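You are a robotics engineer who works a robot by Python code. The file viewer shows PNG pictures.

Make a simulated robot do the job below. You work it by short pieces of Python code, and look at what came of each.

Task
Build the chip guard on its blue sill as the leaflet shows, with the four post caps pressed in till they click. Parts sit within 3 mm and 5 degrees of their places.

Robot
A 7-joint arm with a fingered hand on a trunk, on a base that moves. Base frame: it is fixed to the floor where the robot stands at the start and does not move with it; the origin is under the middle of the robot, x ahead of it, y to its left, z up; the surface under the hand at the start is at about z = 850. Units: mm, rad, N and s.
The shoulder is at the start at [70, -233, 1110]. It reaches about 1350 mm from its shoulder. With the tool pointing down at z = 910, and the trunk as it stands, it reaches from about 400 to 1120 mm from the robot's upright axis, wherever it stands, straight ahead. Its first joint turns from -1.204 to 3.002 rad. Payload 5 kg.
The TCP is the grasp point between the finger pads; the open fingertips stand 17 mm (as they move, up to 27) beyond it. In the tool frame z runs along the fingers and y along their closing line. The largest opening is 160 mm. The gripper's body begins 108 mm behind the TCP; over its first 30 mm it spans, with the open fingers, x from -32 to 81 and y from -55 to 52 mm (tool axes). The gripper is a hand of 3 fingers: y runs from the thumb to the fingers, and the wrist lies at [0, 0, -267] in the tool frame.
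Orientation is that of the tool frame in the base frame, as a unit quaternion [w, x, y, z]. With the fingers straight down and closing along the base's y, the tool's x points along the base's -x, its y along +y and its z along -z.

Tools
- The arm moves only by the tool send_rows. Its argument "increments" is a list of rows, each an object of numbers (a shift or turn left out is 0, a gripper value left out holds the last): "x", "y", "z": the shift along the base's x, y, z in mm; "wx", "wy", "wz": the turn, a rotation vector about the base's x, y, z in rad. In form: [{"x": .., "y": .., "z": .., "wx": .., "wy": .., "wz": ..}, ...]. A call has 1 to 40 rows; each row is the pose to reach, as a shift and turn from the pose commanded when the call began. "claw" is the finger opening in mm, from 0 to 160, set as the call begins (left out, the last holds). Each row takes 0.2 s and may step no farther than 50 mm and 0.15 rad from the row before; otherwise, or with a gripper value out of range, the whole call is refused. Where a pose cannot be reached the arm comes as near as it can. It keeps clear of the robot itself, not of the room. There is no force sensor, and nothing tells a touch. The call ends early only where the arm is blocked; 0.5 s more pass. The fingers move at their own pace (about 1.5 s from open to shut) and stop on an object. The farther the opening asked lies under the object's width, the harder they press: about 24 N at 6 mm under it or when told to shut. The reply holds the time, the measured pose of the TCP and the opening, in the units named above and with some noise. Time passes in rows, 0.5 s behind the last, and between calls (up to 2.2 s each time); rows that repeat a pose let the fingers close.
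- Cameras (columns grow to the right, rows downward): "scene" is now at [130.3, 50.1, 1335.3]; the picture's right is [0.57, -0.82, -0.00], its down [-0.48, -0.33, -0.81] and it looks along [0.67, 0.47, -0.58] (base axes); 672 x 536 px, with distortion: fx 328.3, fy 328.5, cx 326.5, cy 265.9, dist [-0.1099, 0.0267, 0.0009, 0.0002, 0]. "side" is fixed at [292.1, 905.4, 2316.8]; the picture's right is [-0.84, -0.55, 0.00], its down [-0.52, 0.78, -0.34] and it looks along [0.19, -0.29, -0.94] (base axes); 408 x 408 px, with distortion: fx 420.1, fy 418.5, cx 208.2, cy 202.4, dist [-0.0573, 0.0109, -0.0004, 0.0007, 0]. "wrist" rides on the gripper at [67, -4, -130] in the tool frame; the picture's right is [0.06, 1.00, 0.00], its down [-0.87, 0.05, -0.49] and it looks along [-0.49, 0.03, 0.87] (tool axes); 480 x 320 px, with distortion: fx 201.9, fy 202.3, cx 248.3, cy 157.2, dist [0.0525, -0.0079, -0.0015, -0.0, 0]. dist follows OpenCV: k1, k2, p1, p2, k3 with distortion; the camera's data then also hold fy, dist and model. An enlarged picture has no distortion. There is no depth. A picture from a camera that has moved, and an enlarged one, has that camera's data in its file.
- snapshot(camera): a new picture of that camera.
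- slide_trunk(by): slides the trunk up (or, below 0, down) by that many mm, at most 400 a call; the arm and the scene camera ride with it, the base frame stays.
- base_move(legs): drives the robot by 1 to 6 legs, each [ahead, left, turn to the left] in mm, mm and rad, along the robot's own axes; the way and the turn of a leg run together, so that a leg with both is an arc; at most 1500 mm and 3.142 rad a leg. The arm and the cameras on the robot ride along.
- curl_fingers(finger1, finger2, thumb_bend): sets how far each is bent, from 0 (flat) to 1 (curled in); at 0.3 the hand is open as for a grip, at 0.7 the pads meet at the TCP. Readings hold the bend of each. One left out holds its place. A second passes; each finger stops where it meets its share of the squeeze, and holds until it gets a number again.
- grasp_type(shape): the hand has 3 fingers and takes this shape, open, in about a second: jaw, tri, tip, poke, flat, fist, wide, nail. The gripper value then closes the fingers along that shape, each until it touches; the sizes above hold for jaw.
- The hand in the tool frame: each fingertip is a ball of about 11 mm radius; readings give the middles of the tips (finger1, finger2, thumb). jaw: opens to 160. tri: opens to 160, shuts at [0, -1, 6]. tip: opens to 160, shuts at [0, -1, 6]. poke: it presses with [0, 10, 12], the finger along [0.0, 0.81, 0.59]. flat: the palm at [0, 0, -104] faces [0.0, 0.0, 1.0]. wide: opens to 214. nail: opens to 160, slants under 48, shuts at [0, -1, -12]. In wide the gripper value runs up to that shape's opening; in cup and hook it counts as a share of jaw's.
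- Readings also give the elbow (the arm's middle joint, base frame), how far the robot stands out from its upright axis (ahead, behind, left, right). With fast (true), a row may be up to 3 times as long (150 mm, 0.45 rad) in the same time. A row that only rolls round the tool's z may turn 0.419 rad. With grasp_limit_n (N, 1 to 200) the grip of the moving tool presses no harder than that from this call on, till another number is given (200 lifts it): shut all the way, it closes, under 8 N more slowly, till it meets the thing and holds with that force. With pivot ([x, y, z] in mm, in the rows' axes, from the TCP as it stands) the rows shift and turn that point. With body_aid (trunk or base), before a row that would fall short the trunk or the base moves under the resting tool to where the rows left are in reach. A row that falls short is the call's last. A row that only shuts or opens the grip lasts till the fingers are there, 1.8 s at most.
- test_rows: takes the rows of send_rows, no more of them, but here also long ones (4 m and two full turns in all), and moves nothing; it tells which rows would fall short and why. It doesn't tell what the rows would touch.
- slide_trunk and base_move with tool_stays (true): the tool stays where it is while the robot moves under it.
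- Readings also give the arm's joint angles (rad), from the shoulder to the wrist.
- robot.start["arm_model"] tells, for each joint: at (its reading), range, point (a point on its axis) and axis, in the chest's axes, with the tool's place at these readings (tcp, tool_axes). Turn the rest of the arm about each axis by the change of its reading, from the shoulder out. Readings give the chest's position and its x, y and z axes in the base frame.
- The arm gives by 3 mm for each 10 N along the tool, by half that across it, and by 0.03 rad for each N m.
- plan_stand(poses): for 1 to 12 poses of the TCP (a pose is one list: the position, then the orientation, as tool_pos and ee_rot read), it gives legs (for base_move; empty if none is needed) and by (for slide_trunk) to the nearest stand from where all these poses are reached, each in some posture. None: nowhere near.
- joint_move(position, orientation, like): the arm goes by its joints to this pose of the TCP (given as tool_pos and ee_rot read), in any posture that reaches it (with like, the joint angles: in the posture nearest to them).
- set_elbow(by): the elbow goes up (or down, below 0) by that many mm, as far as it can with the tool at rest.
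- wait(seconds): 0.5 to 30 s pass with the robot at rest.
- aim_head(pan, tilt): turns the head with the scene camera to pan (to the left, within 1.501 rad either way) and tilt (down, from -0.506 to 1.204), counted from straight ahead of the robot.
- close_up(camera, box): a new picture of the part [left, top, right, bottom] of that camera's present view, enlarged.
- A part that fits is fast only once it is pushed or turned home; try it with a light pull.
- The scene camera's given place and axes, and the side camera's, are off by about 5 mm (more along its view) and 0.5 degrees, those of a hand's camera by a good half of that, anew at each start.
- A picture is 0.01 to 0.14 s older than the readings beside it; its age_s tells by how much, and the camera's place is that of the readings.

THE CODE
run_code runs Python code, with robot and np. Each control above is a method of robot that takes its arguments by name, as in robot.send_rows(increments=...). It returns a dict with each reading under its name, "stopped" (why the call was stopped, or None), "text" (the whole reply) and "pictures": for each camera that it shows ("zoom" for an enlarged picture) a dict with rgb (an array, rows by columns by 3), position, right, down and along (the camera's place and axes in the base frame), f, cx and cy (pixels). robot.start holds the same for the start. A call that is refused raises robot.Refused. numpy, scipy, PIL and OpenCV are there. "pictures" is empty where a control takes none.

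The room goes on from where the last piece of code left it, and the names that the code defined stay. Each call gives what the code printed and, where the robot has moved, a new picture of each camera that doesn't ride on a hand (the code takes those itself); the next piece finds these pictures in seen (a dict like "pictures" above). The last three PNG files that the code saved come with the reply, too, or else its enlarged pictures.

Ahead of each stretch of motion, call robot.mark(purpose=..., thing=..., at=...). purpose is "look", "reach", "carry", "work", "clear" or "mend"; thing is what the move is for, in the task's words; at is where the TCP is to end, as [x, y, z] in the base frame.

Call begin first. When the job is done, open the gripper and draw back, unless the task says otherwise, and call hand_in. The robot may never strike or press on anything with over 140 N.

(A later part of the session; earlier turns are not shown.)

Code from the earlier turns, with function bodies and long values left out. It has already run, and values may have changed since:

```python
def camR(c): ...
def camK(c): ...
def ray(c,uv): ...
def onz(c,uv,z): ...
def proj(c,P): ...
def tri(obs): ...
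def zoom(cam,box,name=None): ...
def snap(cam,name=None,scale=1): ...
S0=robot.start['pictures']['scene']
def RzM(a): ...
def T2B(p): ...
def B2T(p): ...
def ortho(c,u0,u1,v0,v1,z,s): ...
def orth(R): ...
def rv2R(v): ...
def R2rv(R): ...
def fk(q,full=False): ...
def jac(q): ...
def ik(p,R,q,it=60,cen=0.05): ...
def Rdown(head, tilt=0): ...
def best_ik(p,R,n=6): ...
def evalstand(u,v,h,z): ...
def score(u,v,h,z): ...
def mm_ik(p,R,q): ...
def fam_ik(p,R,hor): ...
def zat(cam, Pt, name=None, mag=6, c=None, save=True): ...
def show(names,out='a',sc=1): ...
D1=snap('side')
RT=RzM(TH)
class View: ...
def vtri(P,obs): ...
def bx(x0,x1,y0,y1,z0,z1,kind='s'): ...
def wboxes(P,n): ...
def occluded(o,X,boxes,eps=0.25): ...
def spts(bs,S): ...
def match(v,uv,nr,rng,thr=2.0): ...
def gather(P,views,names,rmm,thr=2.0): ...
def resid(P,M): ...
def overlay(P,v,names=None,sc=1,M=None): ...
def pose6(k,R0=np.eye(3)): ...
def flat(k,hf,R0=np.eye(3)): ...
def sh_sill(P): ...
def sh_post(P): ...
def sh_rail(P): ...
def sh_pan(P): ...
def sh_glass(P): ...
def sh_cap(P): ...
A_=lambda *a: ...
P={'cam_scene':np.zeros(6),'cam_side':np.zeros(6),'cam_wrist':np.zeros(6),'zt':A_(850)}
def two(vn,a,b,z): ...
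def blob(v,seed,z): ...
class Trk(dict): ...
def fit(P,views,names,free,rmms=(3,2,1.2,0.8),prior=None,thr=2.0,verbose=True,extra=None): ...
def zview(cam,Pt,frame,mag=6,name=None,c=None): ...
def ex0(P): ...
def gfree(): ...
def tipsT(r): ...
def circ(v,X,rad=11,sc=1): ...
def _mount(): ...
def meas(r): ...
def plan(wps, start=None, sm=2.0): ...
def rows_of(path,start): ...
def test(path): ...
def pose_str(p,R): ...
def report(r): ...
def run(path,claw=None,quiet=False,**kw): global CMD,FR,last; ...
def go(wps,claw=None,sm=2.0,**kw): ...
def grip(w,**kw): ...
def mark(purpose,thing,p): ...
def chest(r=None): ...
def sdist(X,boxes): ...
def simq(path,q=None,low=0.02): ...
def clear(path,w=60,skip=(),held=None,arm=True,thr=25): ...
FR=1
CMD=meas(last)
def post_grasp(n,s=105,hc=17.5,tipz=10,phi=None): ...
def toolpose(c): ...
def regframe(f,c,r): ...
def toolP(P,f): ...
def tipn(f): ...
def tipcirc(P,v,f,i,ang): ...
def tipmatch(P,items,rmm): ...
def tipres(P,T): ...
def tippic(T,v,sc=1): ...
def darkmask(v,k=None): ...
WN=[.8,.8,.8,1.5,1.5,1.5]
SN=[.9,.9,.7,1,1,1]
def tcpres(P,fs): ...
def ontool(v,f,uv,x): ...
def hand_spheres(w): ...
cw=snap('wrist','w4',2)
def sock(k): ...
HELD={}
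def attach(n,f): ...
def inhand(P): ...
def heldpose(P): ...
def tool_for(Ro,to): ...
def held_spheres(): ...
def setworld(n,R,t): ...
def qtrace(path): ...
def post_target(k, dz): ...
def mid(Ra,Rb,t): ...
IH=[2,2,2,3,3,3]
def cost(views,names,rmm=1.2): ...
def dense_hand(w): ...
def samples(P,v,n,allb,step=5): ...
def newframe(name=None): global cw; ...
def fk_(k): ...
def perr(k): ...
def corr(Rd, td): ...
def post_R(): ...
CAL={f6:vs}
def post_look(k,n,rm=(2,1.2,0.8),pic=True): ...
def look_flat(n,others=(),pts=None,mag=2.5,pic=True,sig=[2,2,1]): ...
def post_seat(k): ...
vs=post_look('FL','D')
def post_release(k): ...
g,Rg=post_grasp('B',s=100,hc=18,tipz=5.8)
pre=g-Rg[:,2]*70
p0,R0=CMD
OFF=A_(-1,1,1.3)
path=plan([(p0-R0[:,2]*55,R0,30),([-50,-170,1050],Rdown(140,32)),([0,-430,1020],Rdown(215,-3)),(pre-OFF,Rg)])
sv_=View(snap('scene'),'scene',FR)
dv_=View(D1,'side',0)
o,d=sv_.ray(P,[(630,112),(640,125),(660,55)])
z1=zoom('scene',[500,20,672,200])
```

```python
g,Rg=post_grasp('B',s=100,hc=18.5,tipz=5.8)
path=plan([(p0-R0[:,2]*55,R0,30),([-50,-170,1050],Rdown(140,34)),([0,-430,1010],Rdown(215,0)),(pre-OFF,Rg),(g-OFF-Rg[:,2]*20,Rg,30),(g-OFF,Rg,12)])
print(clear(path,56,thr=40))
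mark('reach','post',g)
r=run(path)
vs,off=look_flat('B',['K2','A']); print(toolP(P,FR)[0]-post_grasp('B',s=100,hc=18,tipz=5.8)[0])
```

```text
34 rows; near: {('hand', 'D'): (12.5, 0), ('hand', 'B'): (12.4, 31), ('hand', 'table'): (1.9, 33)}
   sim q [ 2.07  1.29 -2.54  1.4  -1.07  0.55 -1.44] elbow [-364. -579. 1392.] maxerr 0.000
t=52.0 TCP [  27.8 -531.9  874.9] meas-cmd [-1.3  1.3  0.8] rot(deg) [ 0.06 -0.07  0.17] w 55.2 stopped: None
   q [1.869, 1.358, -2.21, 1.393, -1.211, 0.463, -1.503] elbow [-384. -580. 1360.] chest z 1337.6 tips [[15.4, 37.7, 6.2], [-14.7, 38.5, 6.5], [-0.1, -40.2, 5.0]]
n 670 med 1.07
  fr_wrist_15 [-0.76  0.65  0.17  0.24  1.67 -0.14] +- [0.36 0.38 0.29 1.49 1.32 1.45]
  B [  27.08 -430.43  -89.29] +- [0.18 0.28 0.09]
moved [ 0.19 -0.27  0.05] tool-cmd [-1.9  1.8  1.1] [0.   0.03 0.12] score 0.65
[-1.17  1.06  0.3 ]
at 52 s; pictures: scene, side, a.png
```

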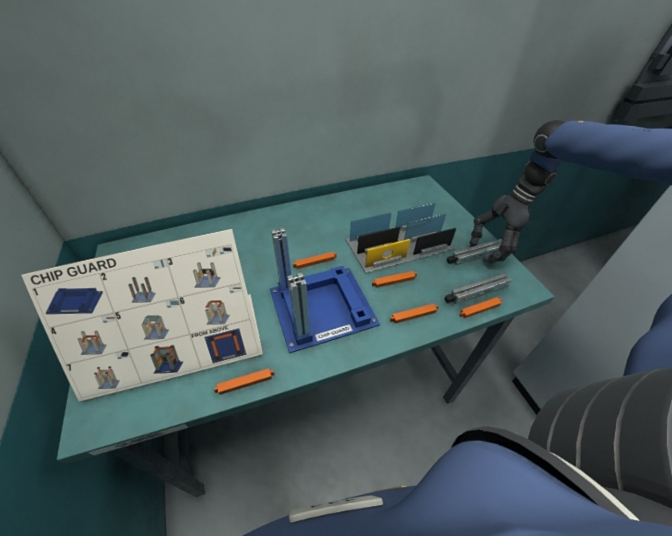

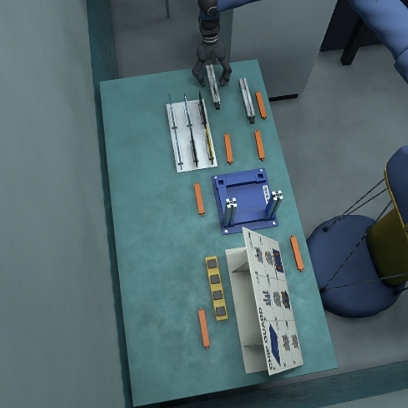

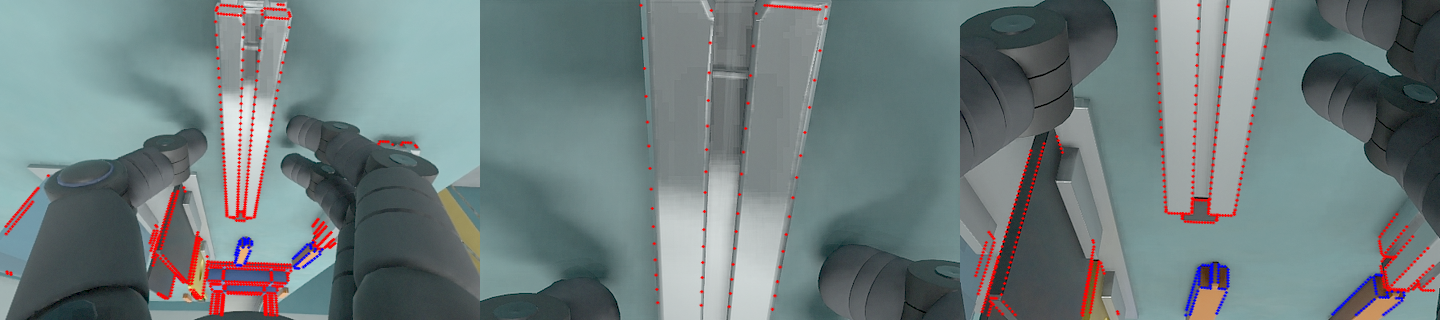

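```python
CAL[FR]=vs
r=run([CMD]*2,0)
v=newframe('w')
fit(P,[v],['B'],{fk_('wrist'):WN},rmms=(2,1),verbose=2)
attach('B',FR); P['ih']=A_(-0.4,0.3,-0.2,1,0.3,0)
ph,Rh=post_target('BR',24+12); p0,R0=CMD; OFF=A_(-1,1.3,0.7)
path=plan([(p0+A_(0,0,40),R0,22),([0,-440,1040],Rdown(215,3),40,0.125),([25,-240,1090],Rdown(140,38),40,0.125),(ph-OFF+A_(0,-10,35),Rh,40,0.125),(ph-OFF,Rh,15)])
print(clear(path,30,skip=('B',),held=held_spheres(),thr=60)); print(qtrace(path)[::4]); print(test(path))
```

```text
t=54.4 TCP [  27.6 -532.9  874.9] meas-cmd [-1.5  0.2  0.8] rot(deg) [-0.14 -0.13  0.01] w 26.7 stopped: None
   q [1.869, 1.358, -2.21, 1.393, -1.211, 0.463, -1.501] elbow [-384. -580. 1360.] chest z 1337.5 tips [[15.4, 22.2, 5.8], [-15.3, 23.2, 6.3], [-0.1, -24.0, 4.0]]
n 179 med 0.85
  fr_wrist_16 [-0.43 -0.01 -0.19  0.06  0.36 -0.12] +- [0.23 0.47 0.59 1.46 1.35 1.41]
35 rows; near: {('hand', 'A'): (58.3, 0), ('hand', 'table'): (7.5, 0), ('held', 'K2'): (22.1, 6), ('held', 'rack'): (42.3, 0), ('held', 'table'): (5.3, 0), ('hand', 'K2'): (57.7, 4), ('held', 'Y'): (26.5, 28), ('held', 'sill'): (11.9, 34)}
   sim q [ 1.5   1.28 -1.83  1.81 -0.39  0.86  2.5 ] elbow [-340. -572. 1310.] maxerr 0.000
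[[   1.86    1.34   -2.21    1.37   -1.21    0.47   -1.51 -376.44 -586.12 1357.32    0.  ]
 [   1.99    1.41   -2.15    1.54   -1.34    0.31   -1.17 -410.89 -595.96 1364.38    0.  ]
 [   2.19    1.38   -2.24    1.75   -1.46    0.16   -0.51 -408.47 -593.12 1392.85    0.  ]
 [   2.38    1.17   -2.51    1.8    -1.47    0.3     0.08 -344.67 -552.92 1487.14    0.  ]
 [   2.3     0.98   -2.53    1.69   -1.47    0.6     0.5  -267.67 -497.06 1530.52    0.  ]
 [   2.22    0.89   -2.51    1.61   -1.47    0.88    0.9  -224.82 -464.71 1534.37    0.  ]
 [   2.09    0.99   -2.32    1.59   -1.35    1.05    1.39 -236.27 -496.17 1476.23    0.  ]
 [   1.78    1.22   -1.97    1.72   -0.86    1.01    2.09 -309.5  -558.76 1366.19    0.  ]
 [   1.51    1.3    -1.82    1.82   -0.41    0.86    2.51 -345.1  -574.66 1313.95    0.  ]]
would fall short: row 33, 34, 35 (row 33: joint 3, 7 at its end (1 is at the shoulder); short by 2.0 mm and 0.663 rad; another posture of the arm reaches the last pose; with body_aid the robot looks for a place from which the rows are in reach)
at 54 s; pictures: scene, side, w.png
```

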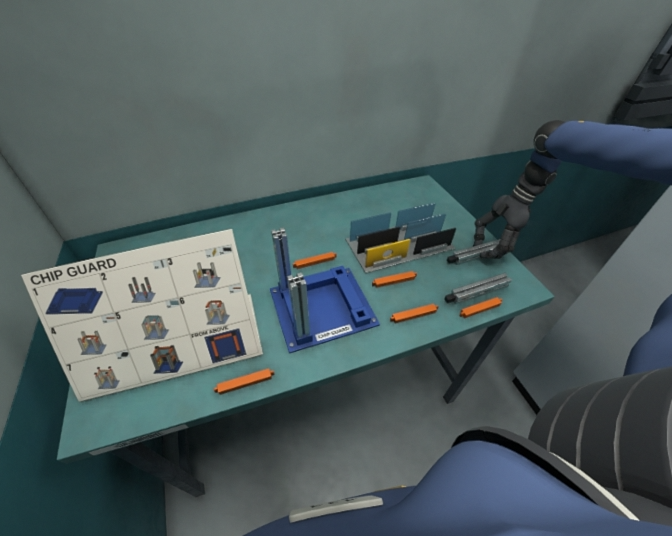

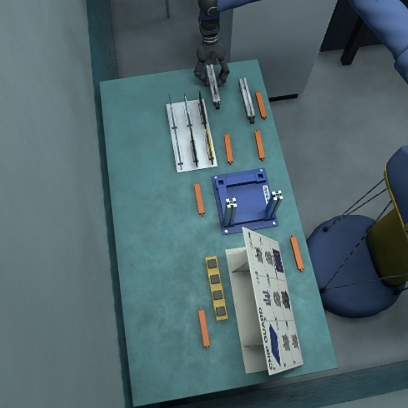

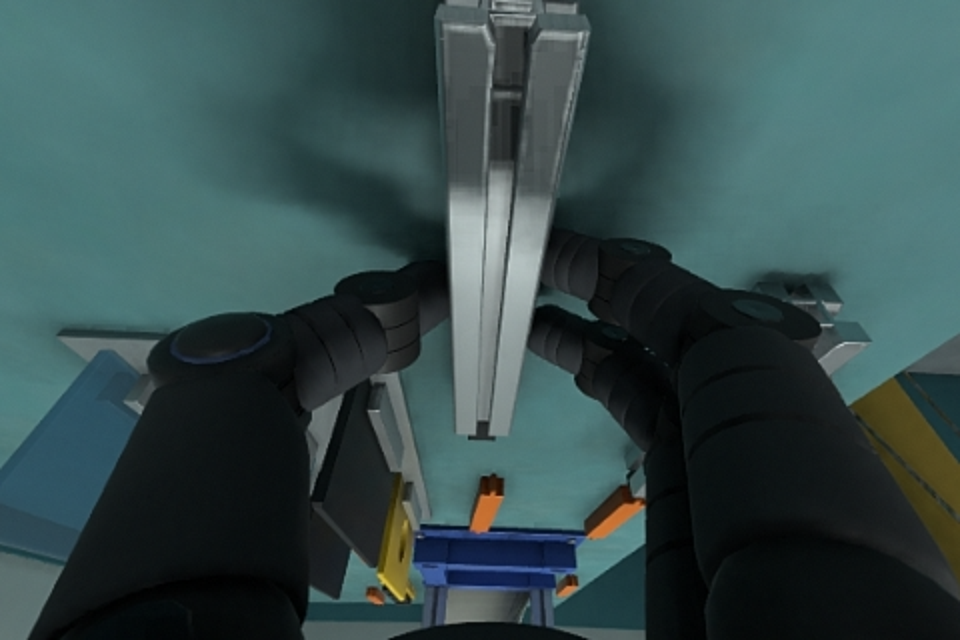

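```python
def rolled(Ra,Rb,t,roll,tt=None):
    # swing the tool's z from Ra to Rb by the share tt while rolling about it by the share t of about 'roll' degrees
    tt=t if tt is None else tt
    ax=np.cross(Ra[:,2],Rb[:,2]); an=np.arctan2(np.linalg.norm(ax),Ra[:,2]@Rb[:,2]); ax=ax/max(np.linalg.norm(ax),1e-9)
    E=(rv2R(ax*an)@Ra).T@Rb; a=np.degrees(np.arctan2(E[1,0],E[0,0])); a+=360*np.round((roll-a)/360)
    return rv2R(ax*an*tt)@Ra@RzM(np.radians(a*t))
for tts in((0.4,0.8),(0.6,0.95)):
    path=plan([(p0+A_(0,0,40),R0,22),([0,-450,1040],rolled(R0,Rh,0.28,180,tts[0]),40,0.14),([20,-260,1090],rolled(R0,Rh,0.68,180,tts[1]),40,0.14),(ph-OFF+A_(0,-5,45),Rh,40,0.14),(ph-OFF,Rh,18)])
    print(clear(path,30,skip=('B',),held=held_spheres(),thr=60)); print(qtrace(path)[::4]); print(test(path))
```

```text
30 rows; near: {('hand', 'A'): (58.3, 0), ('hand', 'table'): (7.6, 0), ('held', 'K2'): (37.3, 4), ('held', 'rack'): (42.3, 0), ('held', 'table'): (5.4, 0), ('hand', 'K2'): (57.5, 4), ('held', 'Y'): (33.9, 23), ('held', 'K1'): (58.9, 22), ('held', 'sill'): (11.9, 29)}
   sim q [ 1.49  1.29 -1.82  1.81 -0.4   0.86  2.5 ] elbow [-340. -573. 1309.] maxerr 0.000
[[   1.86    1.34   -2.21    1.37   -1.21    0.47   -1.51 -376.46 -586.13 1357.33    0.  ]
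 [   1.94    1.36   -2.16    1.39   -1.38    0.57   -1.27 -386.84 -588.92 1367.97    0.  ]
 [   1.99    1.42   -2.08    1.45   -1.47    0.73   -0.73 -419.52 -598.15 1363.92    0.  ]
 [   1.96    1.41   -2.04    1.54   -1.4     0.87   -0.08 -412.91 -596.47 1364.46    0.  ]
 [   1.88    1.44   -1.96    1.67   -1.17    0.96    0.7  -422.57 -599.3  1353.41    0.  ]
 [   1.76    1.43   -1.9     1.78   -0.83    0.96    1.52 -414.5  -597.53 1344.13    0.  ]
 [   1.6     1.34   -1.83    1.82   -0.54    0.91    2.27 -369.01 -583.96 1329.49    0.  ]
 [   1.49    1.29   -1.82    1.81   -0.4     0.86    2.5  -341.8  -573.15 1309.92    0.  ]]
would fall short: row 28, 29, 30 (row 28: joint 3, 7 at its end (1 is at the shoulder); short by 3.0 mm and 0.663 rad; another posture of the arm reaches the last pose; with body_aid the robot looks for a place from which the rows are in reach)
30 rows; near: {('hand', 'A'): (58.4, 0), ('hand', 'table'): (7.6, 0), ('held', 'K2'): (39.5, 4), ('held', 'rack'): (42.3, 0), ('held', 'table'): (5.5, 0), ('hand', 'K2'): (56.8, 4), ('held', 'Y'): (36.1, 23), ('held', 'K1'): (59.0, 22), ('held', 'sill'): (11.9, 29)}
   sim q [ 1.47  1.29 -1.8   1.81 -0.41  0.85  2.49] elbow [-341. -573. 1307.] maxerr 0.000
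[[   1.86    1.34   -2.21    1.37   -1.21    0.47   -1.51 -376.48 -586.14 1357.34    0.  ]
 [   1.92    1.34   -2.17    1.34   -1.39    0.63   -1.32 -376.29 -585.52 1368.61    0.  ]
 [   1.99    1.39   -2.17    1.35   -1.46    0.9    -0.88 -400.35 -592.88 1368.49    0.  ]
 [   1.93    1.41   -2.08    1.46   -1.37    1.03   -0.21 -410.72 -596.12 1359.98    0.  ]
 [   1.82    1.45   -1.96    1.62   -1.09    1.09    0.65 -426.54 -600.41 1345.62    0.  ]
 [   1.69    1.45   -1.87    1.77   -0.71    1.03    1.54 -425.99 -600.35 1335.18    0.  ]
 [   1.57    1.35   -1.81    1.82   -0.51    0.92    2.28 -374.34 -585.69 1325.17    0.  ]
 [   1.48    1.29   -1.8     1.81   -0.41    0.86    2.5  -342.31 -573.25 1308.08    0.  ]]
would fall short: row 28, 29, 30 (row 28: joint 3, 7 at its end (1 is at the shoulder); short by 3.0 mm and 0.663 rad; another posture of the arm reaches the last pose; with body_aid the robot looks for a place from which the rows are in reach)
at 54 s; pictures: scene, side
```

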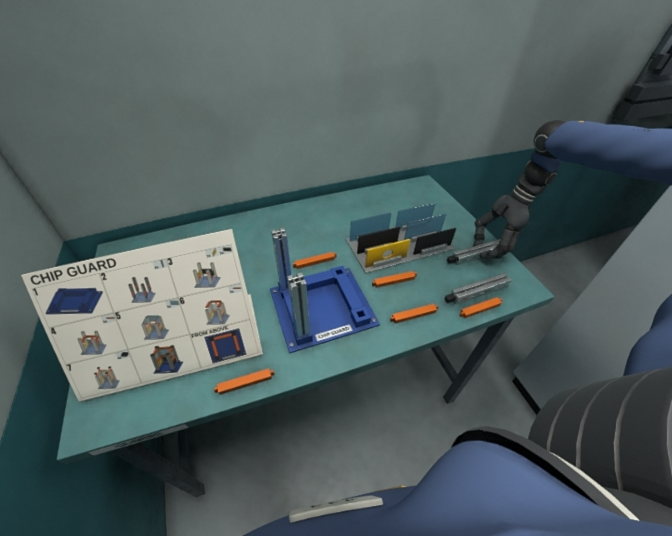

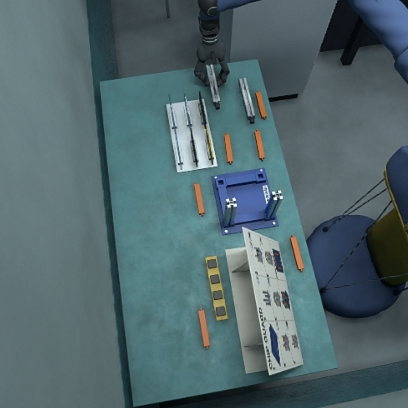

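```python
print([np.round([r_['wx'],r_['wy'],r_['wz']],2).tolist() for r_ in rows_of(path,CMD)[-5:]])
def rows_of(path,start):
    L=[];wp=np.zeros(3)
    for p,R in path:
        d=RT@(p-start[0]);w=RT@R2rv(R@start[1].T); a=np.linalg.norm(w)
        if a>1e-6: w=min([w*(1+2*np.pi*k/a) for k in(-1,0,1)],key=lambda x:np.linalg.norm(x-wp))
        wp=w
        L.append(dict(x=float(d[0]),y=float(d[1]),z=float(d[2]),wx=float(w[0]),wy=float(w[1]),wz=float(w[2])))
    return L
path=plan([(p0+A_(0,0,40),R0,22),([0,-450,1040],rolled(R0,Rh,0.28,180,0.5),40,0.125),([20,-260,1090],rolled(R0,Rh,0.68,180,0.9),40,0.125),(ph-OFF+A_(0,-5,45),Rh,40,0.125),(ph-OFF,Rh,18)])
W=np.array([[r_['wx'],r_['wy'],r_['wz']] for r_ in rows_of(path,CMD)]); print(np.linalg.norm(np.diff(W,axis=0),axis=1).max())
print(clear(path,30,skip=('B',),held=held_spheres(),thr=60)); print(test(path))
```

```text
[[-1.44, 1.62, -2.18], [-1.5, 1.62, -2.22], [1.51, -1.62, 2.22], [1.51, -1.62, 2.22], [1.51, -1.62, 2.22]]
0.13392645626768346
33 rows; near: {('hand', 'A'): (58.3, 0), ('hand', 'table'): (7.6, 0), ('held', 'K2'): (37.6, 4), ('held', 'rack'): (42.3, 0), ('held', 'table'): (5.4, 0), ('hand', 'K2'): (57.2, 4), ('held', 'Y'): (34.8, 25), ('held', 'K1'): (59.0, 25), ('held', 'sill'): (11.9, 32)}
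   sim q [ 1.47  1.29 -1.8   1.81 -0.41  0.86  2.49] elbow [-341. -573. 1307.] maxerr 0.000
every row is in reach
at 54 s; pictures: scene, side
```

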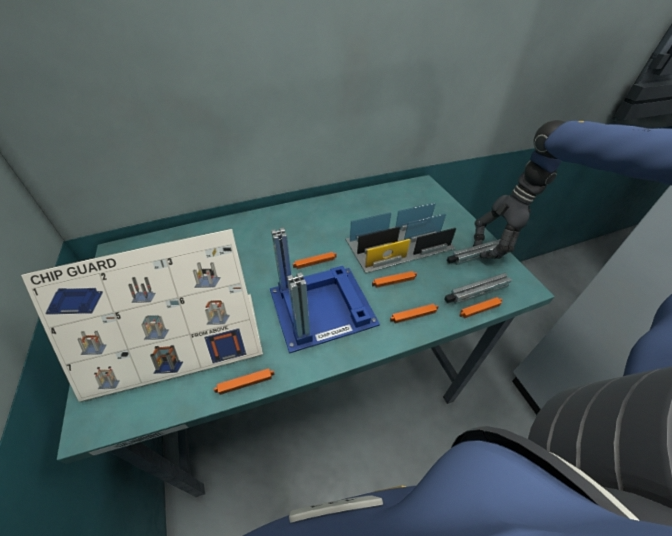

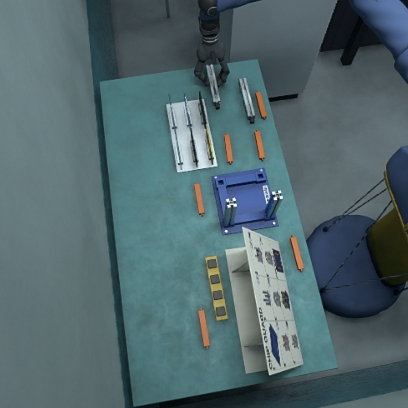

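```python
mark('carry','post',post_target('BR',0)[0])
r=run(path)
vs=post_look('BR','B',rm=(3,2,1.2,0.8))
```

```text
t=61.4 TCP [  74.4  -87.1 1023.6] meas-cmd [-0.1  0.8  1.9] rot(deg) [-0.16  0.02 -0.12] w 26.7 stopped: None
   q [1.435, 1.295, -1.758, 1.822, -0.428, 0.841, 2.475] elbow [-345. -566. 1315.] chest z 1346.7 tips [[15.4, 22.2, 5.8], [-15.3, 23.2, 6.3], [-0.1, -24.0, 4.0]]
n 3205 med 0.61
  ih [ 0.25  0.93 -0.57  1.4   0.06  0.15] +- [0.1  0.08 0.27 0.29 0.11 0.13]
  fr_wrist_17 [ 1.38 -1.3   1.17 -1.75  3.69 -1.65] +- [0.25 0.46 0.25 1.66 1.01 1.02]
  fr_scene_17 [ 0.06  0.3   0.56 -0.31  0.28  0.29] +- [0.54 0.5  0.33 0.55 0.6  0.55]
shoulder-socket [ 0.53 -0.73 37.94] tip [ 0.39 -0.9  13.94] rot [-0.41  0.34  0.22]
tool-cmd [-0.49  1.43  1.92] score 0.6
at 61 s; pictures: scene, side, a.png
```

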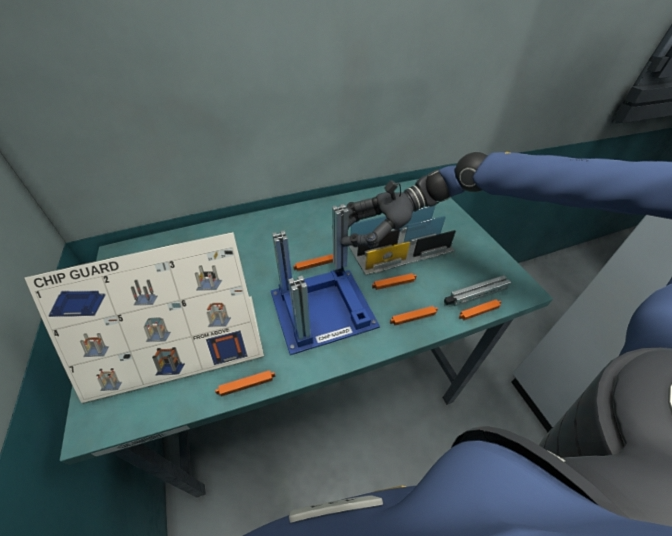

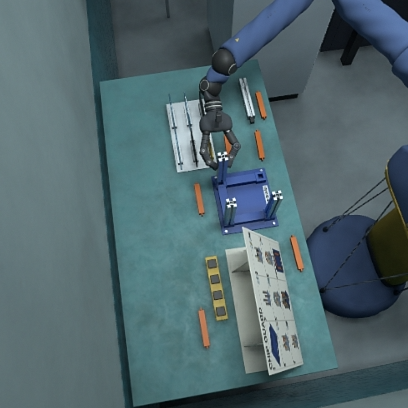

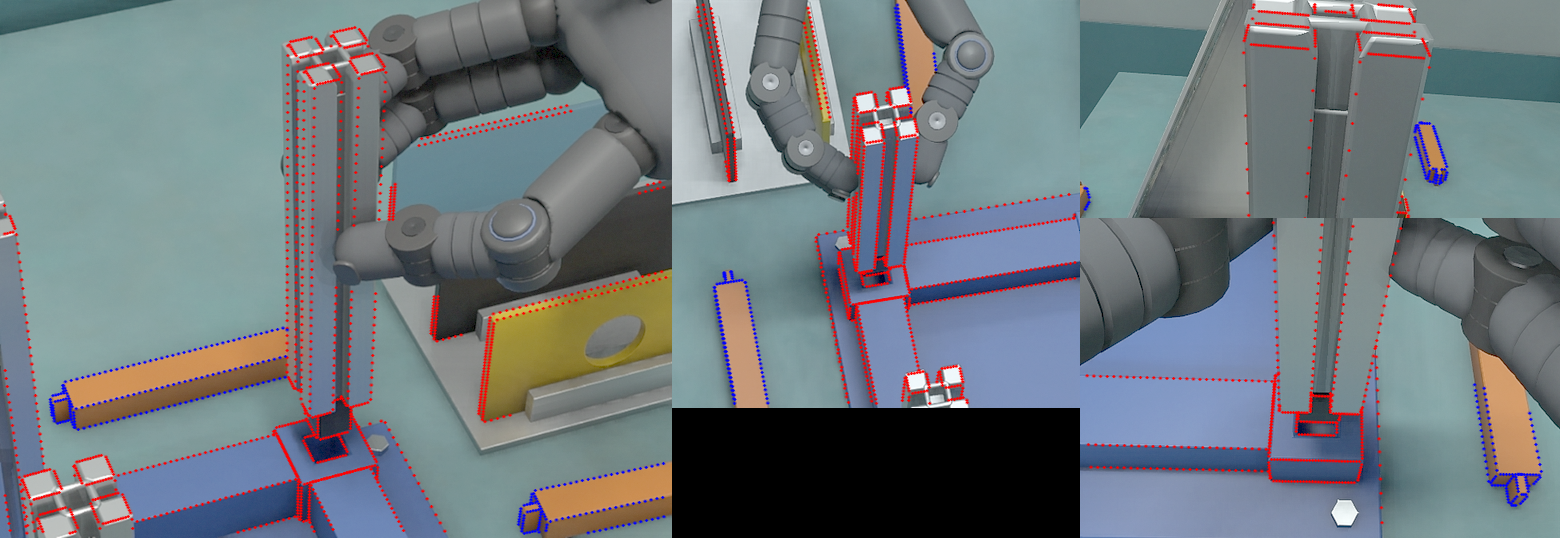

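```python
ih0=P['ih'].copy(); d0=P['dpost'].copy()
for dx,dL in((0,0),(1.5,0),(0,2)):
    P['ih']=ih0+A_(dx*.94,0,-dx*.34,0,0,0); P['dpost']=d0+A_(0,0,0,dL,0,0)
    fit(P,vs,['B','sill','R1','R5'],{'ih':IH,'dpost':[0,0,0,3,0,1],fk_('wrist'):[2,2,2,4,4,4],fk_('scene'):SN},rmms=(1.2,0.8),verbose=False,extra=lambda P:tcpres(P,[FR]))
    print(P['ih'],P['dpost'],round(cost(vs,['B']),3)); perr('BR')
Ro,to=heldpose(P)
show([overlay(P,zview('scene',to+Ro@A_(0,0,175),FR,12)),overlay(P,zview('scene',to+Ro@A_(0,0,-15),FR,12))],'a')
show([overlay(P,vs[2],sc=2)],'b')
```

```text
[ 0.94  0.92 -0.53  1.46 -0.24  0.17] [ 14.59   3.55   7.   182.01   8.04  23.2 ] 0.624
shoulder-socket [ 0.52 -0.84 38.29] tip [ 0.35 -1.15 14.29] rot [-0.73  0.4   0.28]
[ 1.4   0.89 -0.51  1.61 -0.45  0.13] [ 14.59   3.55   7.   183.17   8.04  22.98] 0.695
shoulder-socket [ 0.56 -0.91 38.38] tip [ 0.39 -1.29 14.38] rot [-0.92  0.41  0.45]
[ 1.31  0.88 -0.3   1.7  -0.53  0.1 ] [ 14.59   3.55   7.   183.36   8.04  23.05] 0.694
shoulder-socket [ 0.55 -0.9  38.23] tip [ 0.38 -1.31 14.23] rot [-0.98  0.42  0.54]
at 61 s; pictures: a.png, b.png
```

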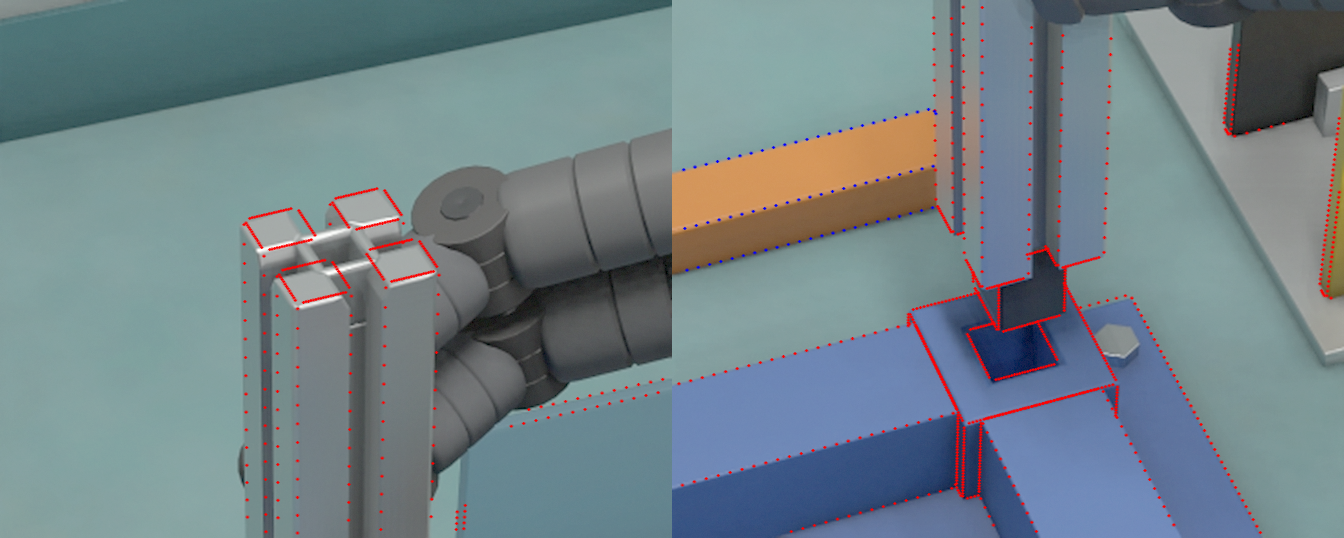

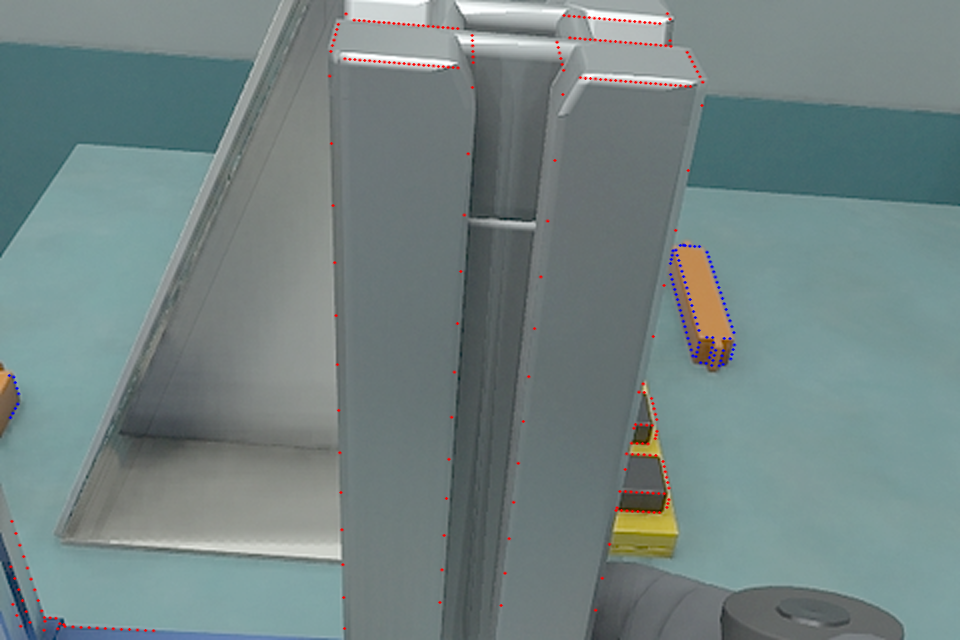

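```python
P['dpost']=d0.copy(); P['dpost'][3]=183.0; CAL[FR]=vs
r=post_seat('BR')
vs=post_look('BR','B')
```

```text
t=63.6 TCP [ 71.  -88.3 984.7] meas-cmd [-2.3  0.4  3.7] rot(deg) [ 0.02 -0.05 -0.12] w 26.7 stopped: None
   q [1.36, 1.279, -1.759, 1.791, -0.367, 0.843, 2.442] elbow [-341. -564. 1299.] chest z 1346.5 tips [[15.4, 22.2, 5.8], [-15.3, 23.2, 6.3], [-0.1, -24.0, 4.0]]
n 3407 med 0.59
  ih [ 1.73  0.92 -0.02  1.6  -0.65  0.18] +- [0.08 0.08 0.2  0.27 0.09 0.12]
  fr_wrist_18 [ 0.79 -0.49  1.52 -1.76  1.08 -0.04] +- [0.28 0.37 0.2  1.38 1.25 1.15]
  fr_scene_18 [ 0.    0.32  0.59 -0.33  0.3   0.28] +- [0.54 0.5  0.33 0.55 0.6  0.55]
shoulder-socket [-0.09  0.42 -0.2 ] tip [ -0.08   0.43 -24.2 ] rot [ 0.02 -0.04 -0.15]
tool-cmd [-0.48  1.61  3.2 ] score 0.7
at 64 s; pictures: scene, side, a.png
```

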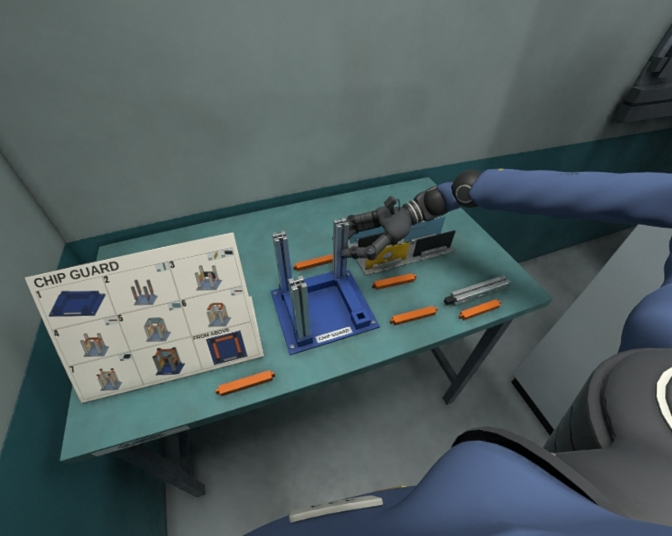

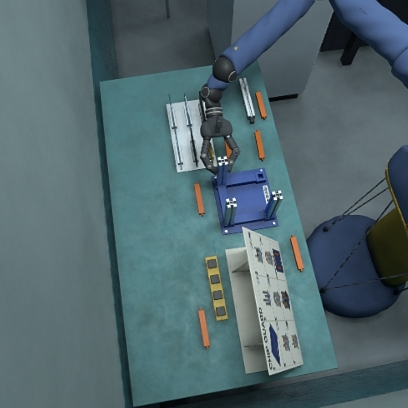

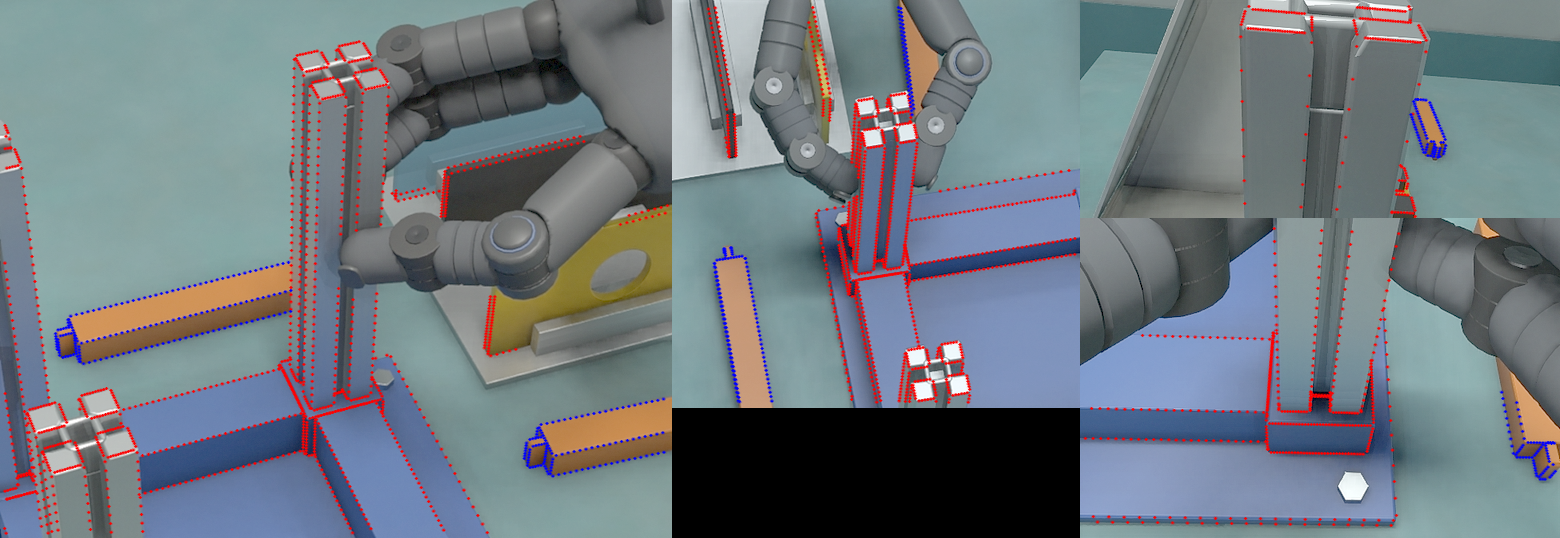

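```python
post_release('BR')
g,Rg=post_grasp('A',s=113,hc=18.5,tipz=5.8); pre=g-Rg[:,2]*50; p0,R0=CMD; OFF=A_(-1.5,1.3,1)
path=plan([(p0-R0[:,2]*55,R0,30),([10,-270,1040],rolled(R0,Rg,0.35,-180,0.15)),([-70,-440,990],rolled(R0,Rg,0.75,-180,0.65)),(pre-OFF-Rg[:,2]*10,Rg),(pre-OFF,Rg,15)])
print(clear(path,56,thr=50)); print(qtrace(path)[::4]); print(test(path))
```

```text
t=65.6 TCP [ 72.7 -88.6 981.6] meas-cmd [-0.5  0.1  0.6] rot(deg) [-0.03  0.13  0.06] w 56.7 stopped: None
   q [1.356, 1.278, -1.761, 1.791, -0.367, 0.841, 2.442] elbow [-337. -564. 1298.] chest z 1346.4 tips [[15.2, 37.9, 5.7], [-14.7, 37.6, 5.8], [0.4, -39.7, 3.8]]
n 3352 med 0.58
  wB [ 72.68 -78.54 883.94   0.01   0.13  -0.32] +- [0.12 0.12 0.2  0.07 0.06 0.28]
  fr_wrist_19 [-0.17 -0.69 -0.55 -3.01  1.85 -0.54] +- [0.27 0.36 0.2  1.35 1.27 1.11]
  fr_scene_19 [-0.1   0.39  0.47 -0.42  0.09  0.39] +- [0.54 0.5  0.33 0.54 0.6  0.55]
[-0.08  0.33 -0.08]
29 rows; near: {('hand', 'B'): (13.2, 0), ('hand', 'K1'): (49.8, 0), ('hand', 'A'): (27.2, 28), ('hand', 'R4'): (41.5, 28), ('hand', 'table'): (49.2, 28)}
   sim q [ 1.87  1.61 -2.03  1.75 -1.36  0.3  -1.4 ] elbow [-517. -611. 1331.] maxerr 0.000
[[   1.36    1.27   -1.76    1.76   -0.37    0.87    2.43 -339.55 -567.88 1294.58    0.  ]
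 [   1.48    1.35   -1.83    1.73   -0.52    0.97    2.05 -377.79 -583.88 1320.04    0.  ]
 [   1.63    1.43   -1.91    1.72   -0.73    1.      1.38 -418.72 -596.17 1338.04    0.  ]
 [   1.76    1.47   -1.97    1.67   -1.04    0.99    0.62 -437.31 -600.47 1346.61    0.  ]
 [   1.85    1.49   -2.01    1.62   -1.31    0.85   -0.1  -449.36 -602.84 1350.31    0.  ]
 [   1.9     1.57   -2.      1.64   -1.4     0.64   -0.67 -496.07 -609.56 1338.69    0.  ]
 [   1.89    1.59   -2.01    1.69   -1.42    0.44   -1.15 -502.29 -610.12 1336.11    0.  ]
 [   1.87    1.61   -2.03    1.75   -1.36    0.3    -1.4  -516.69 -611.11 1330.58    0.  ]]
every row is in reach
at 66 s; pictures: scene, side, b.png
```

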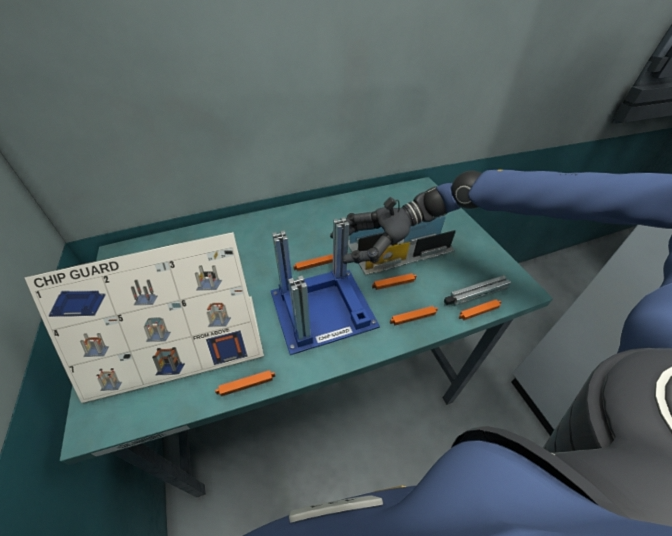

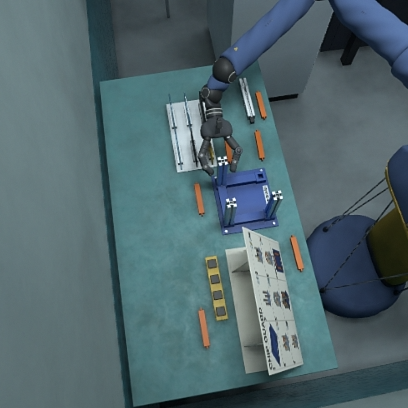

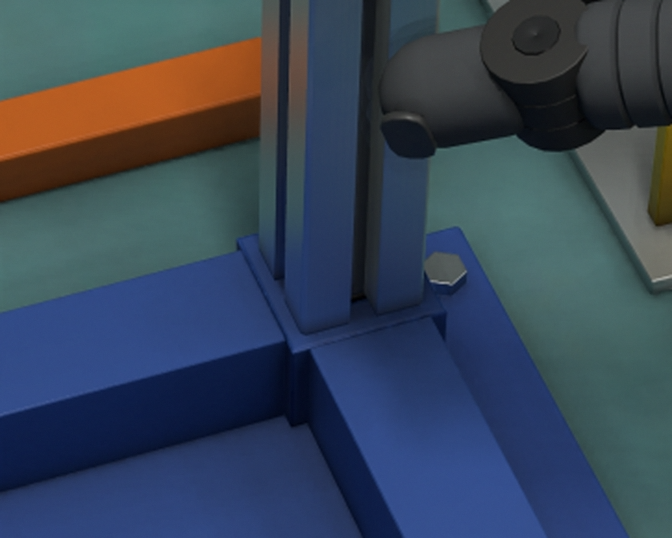

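```python
mark('reach','post',g)
r=run(path,claw=43)
vs,OFF=look_flat('A',['R4','R2']); CAL[FR]=vs
g,Rg=post_grasp('A',s=113,hc=18.5,tipz=5.8); g=g-Rg[:,1]*1.5
path=plan([(g-Rg[:,2]*20,Rg,25),(g,Rg,10)],start=toolP(P,FR)); print(clear(path,43,thr=20))
```

```text
t=71.7 TCP [ -95.9 -476.6  921.7] meas-cmd [-1.7  0.3  0.3] rot(deg) [ 0.18 -0.01 -0.04] w 41.5 stopped: None
   q [1.744, 1.621, -1.894, 1.765, -1.367, 0.304, -1.396] elbow [-522. -609. 1336.] chest z 1346.2 tips [[15.1, 31.6, 5.8], [-15.6, 31.2, 7.2], [0.3, -33.1, 4.5]]
n 614 med 0.7
  fr_wrist_20 [-0.55  0.76  0.78 -0.02  0.23  0.07] +- [0.4  0.42 0.38 1.49 1.41 1.56]
  A [ -97.44 -343.8   -89.2 ] +- [0.19 0.26 0.08]
moved [ 0.11 -0.3  -0.03] tool-cmd [-1.65  1.13  0.45] [0.28 0.18 0.09] score 0.62
6 rows; near: {('hand', 'A'): (5.4, 3), ('hand', 'R4'): (4.6, 5), ('hand', 'table'): (3.2, 5)}
   sim q [ 1.69  1.59 -1.96  1.77 -1.24  0.28 -1.37] elbow [-506. -612. 1331.] maxerr 0.000
at 72 s; pictures: scene, side, a.png
```

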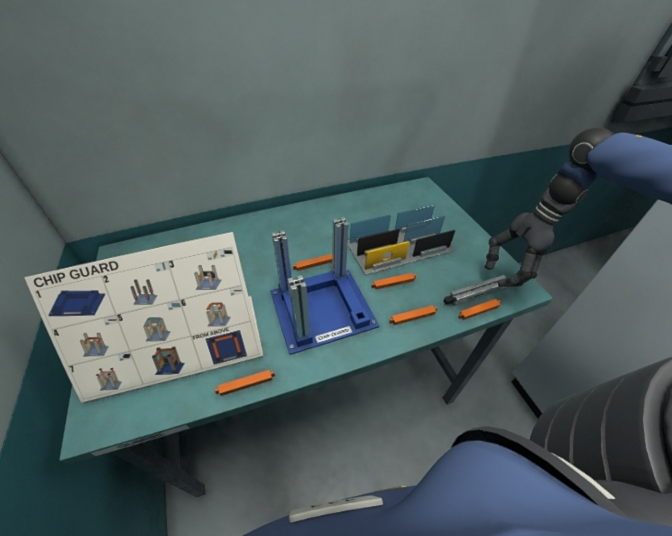

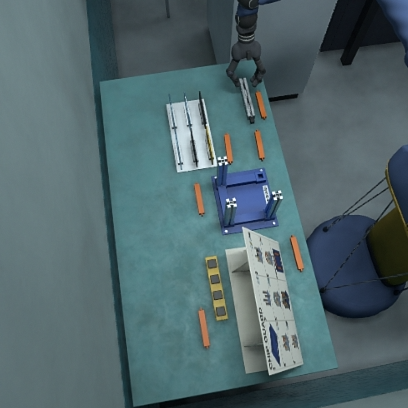

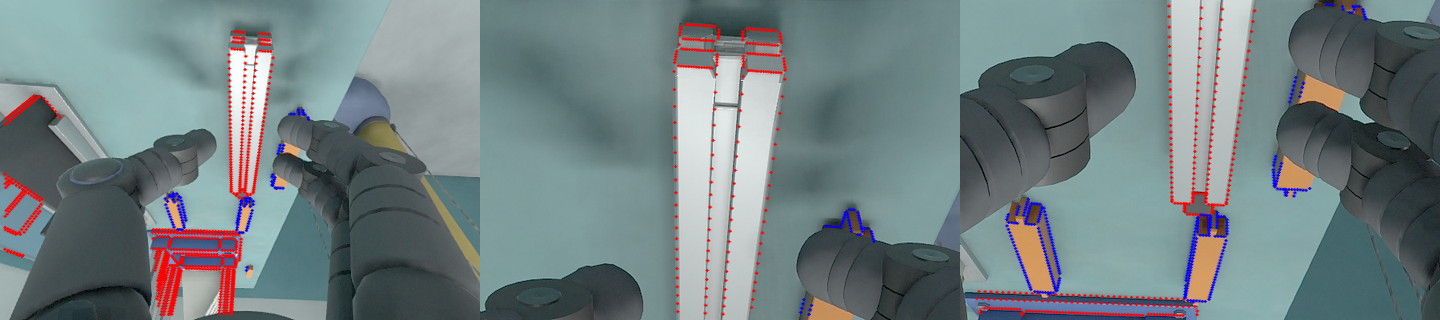

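```python
g,Rg=post_grasp('A',s=111,hc=18,tipz=5.8); g=g-Rg[:,1]*1.0
r=go([(g-OFF-Rg[:,2]*20,Rg,25),(g-OFF,Rg,10)])
r=run([CMD]*2,0)
v=newframe('w')
fit(P,[v],['A','R4','R2'],{fk_('wrist'):WN},rmms=(2,1),verbose=2)
attach('A',FR); P['ih']=A_(0,0.3,-0.2,1,0.3,0)
ph,Rh=post_target('FR',24+12); p0,R0=CMD; OFF=A_(-1,1.4,1.2)
path=plan([(p0+A_(0,0,40),R0,22),([-110,-390,1020],rolled(R0,Rh,0.28,180,0.5),40,0.125),([-110,-220,1070],rolled(R0,Rh,0.68,180,0.9),40,0.125),(ph-OFF+A_(0,-5,35),Rh,40,0.125),(ph-OFF,Rh,18)])
print(clear(path,30,skip=('A',),held=held_spheres(),thr=60)); print(qtrace(path)[::4]); print(test(path))
```

```text
t=73.2 TCP [ -94.8 -456.8  874.5] meas-cmd [-1.6  1.1  0.1] rot(deg) [ 0.13  0.11 -0.1 ] w 42.2 stopped: None
   q [1.672, 1.595, -1.932, 1.778, -1.246, 0.283, -1.36] elbow [-509. -606. 1337.] chest z 1346.2 tips [[15.1, 31.6, 5.8], [-15.6, 31.2, 7.2], [0.3, -33.1, 4.5]]
t=74.6 TCP [ -95.  -456.8  874. ] meas-cmd [-1.8  1.1 -0.4] rot(deg) [ 0.08  0.21 -0.08] w 25.6 stopped: None
   q [1.67, 1.595, -1.934, 1.778, -1.246, 0.283, -1.361] elbow [-510. -605. 1335.] chest z 1346.1 tips [[14.5, 22.8, 6.2], [-15.4, 23.5, 6.5], [-0.1, -22.7, 3.9]]
n 213 med 0.86
  fr_wrist_22 [ 0.7   0.38 -0.23  0.1   0.13 -0.3 ] +- [0.24 0.4  0.53 1.39 1.29 1.39]
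33 rows; near: {('hand', 'R4'): (13.5, 0), ('hand', 'table'): (7.8, 0), ('held', 'R2'): (34.3, 0), ('held', 'R4'): (29.6, 0), ('held', 'table'): (3.7, 0), ('held', 'sill'): (11.4, 32)}
   sim q [ 1.76  1.52 -2.14  2.11 -0.4   0.76  2.45] elbow [-467. -607. 1334.] maxerr 0.000
[[   1.67    1.59   -1.93    1.77   -1.25    0.28   -1.36 -505.67 -611.86 1331.83    0.  ]
 [   1.73    1.6    -1.87    1.76   -1.38    0.42   -1.15 -510.07 -612.28 1334.63    0.  ]
 [   1.76    1.63   -1.85    1.76   -1.4     0.64   -0.72 -527.74 -613.33 1332.64    0.  ]
 [   1.79    1.65   -1.86    1.82   -1.33    0.79   -0.2  -538.88 -613.66 1329.84    0.  ]
 [   1.8     1.65   -1.9     1.9    -1.17    0.89    0.42 -537.58 -613.59 1328.52    0.  ]
 [   1.82    1.68   -1.97    2.01   -0.91    0.91    1.1  -556.12 -613.55 1321.28    0.  ]
 [   1.83    1.64   -2.04    2.08   -0.7     0.87    1.73 -531.78 -613.27 1324.82    0.  ]
 [   1.81    1.57   -2.09    2.12   -0.51    0.8     2.34 -493.2  -610.68 1332.66    0.  ]
 [   1.76    1.52   -2.14    2.11   -0.4     0.76    2.45 -466.93 -607.25 1334.08    0.  ]]
every row is in reach
at 75 s; pictures: scene, side, w.png
```

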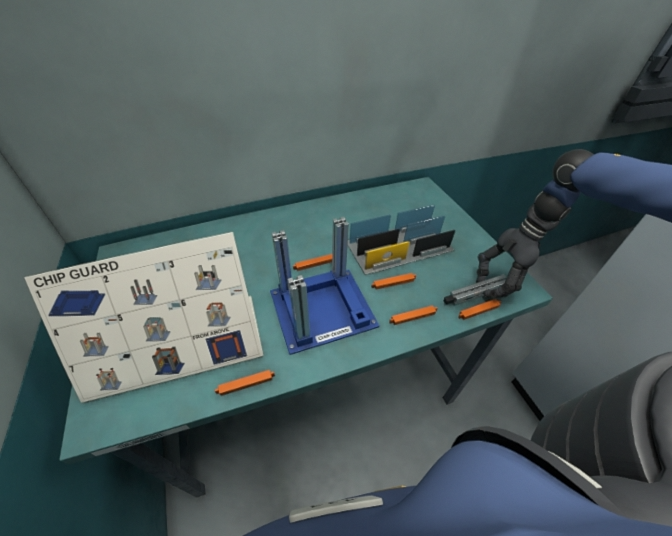

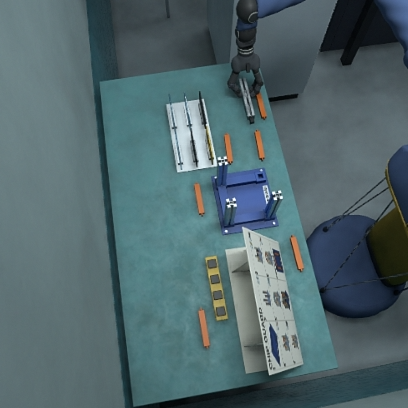

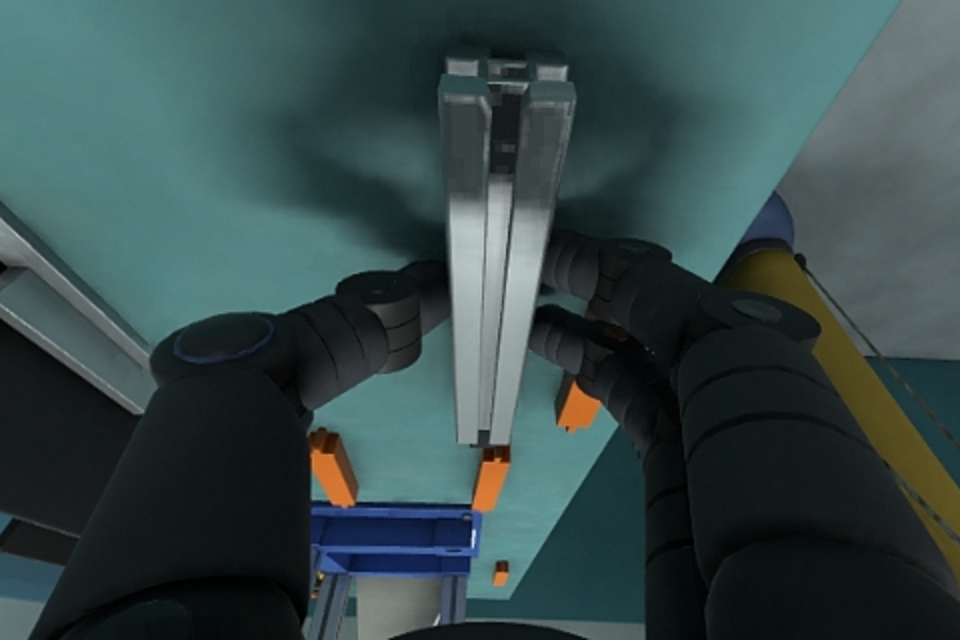

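```python
mark('carry','post',post_target('FR',0)[0])
r=run(path)
vs=post_look('FR','A',rm=(3,2,1.2,0.8))
```

```text
t=81.7 TCP [ -77.8  -91.  1034.9] meas-cmd [-0.7  0.2  1.6] rot(deg) [-0.32 -0.37  0.13] w 25.4 stopped: None
   q [1.649, 1.529, -2.023, 2.126, -0.424, 0.747, 2.438] elbow [-471. -601. 1335.] chest z 1347.5 tips [[14.5, 22.8, 6.2], [-15.4, 23.5, 6.5], [-0.1, -22.7, 3.9]]
n 3337 med 0.56
  ih [-0.46 -0.67  0.41  1.77  0.28  0.39] +- [0.12 0.07 0.29 0.24 0.1  0.11]
  fr_wrist_23 [-0.   -0.93 -0.67  0.33  1.31 -0.21] +- [0.24 0.42 0.3  1.47 0.86 1.02]
  fr_scene_23 [ 0.01  0.23  0.5  -0.24  0.18 -0.03] +- [0.51 0.47 0.32 0.52 0.58 0.56]
shoulder-socket [-1.47 -0.41 36.44] tip [-1.61 -0.52 12.44] rot [-0.27  0.32  0.7 ]
tool-cmd [-0.85  1.11  2.33] score 0.64
at 82 s; pictures: scene, side, a.png
```

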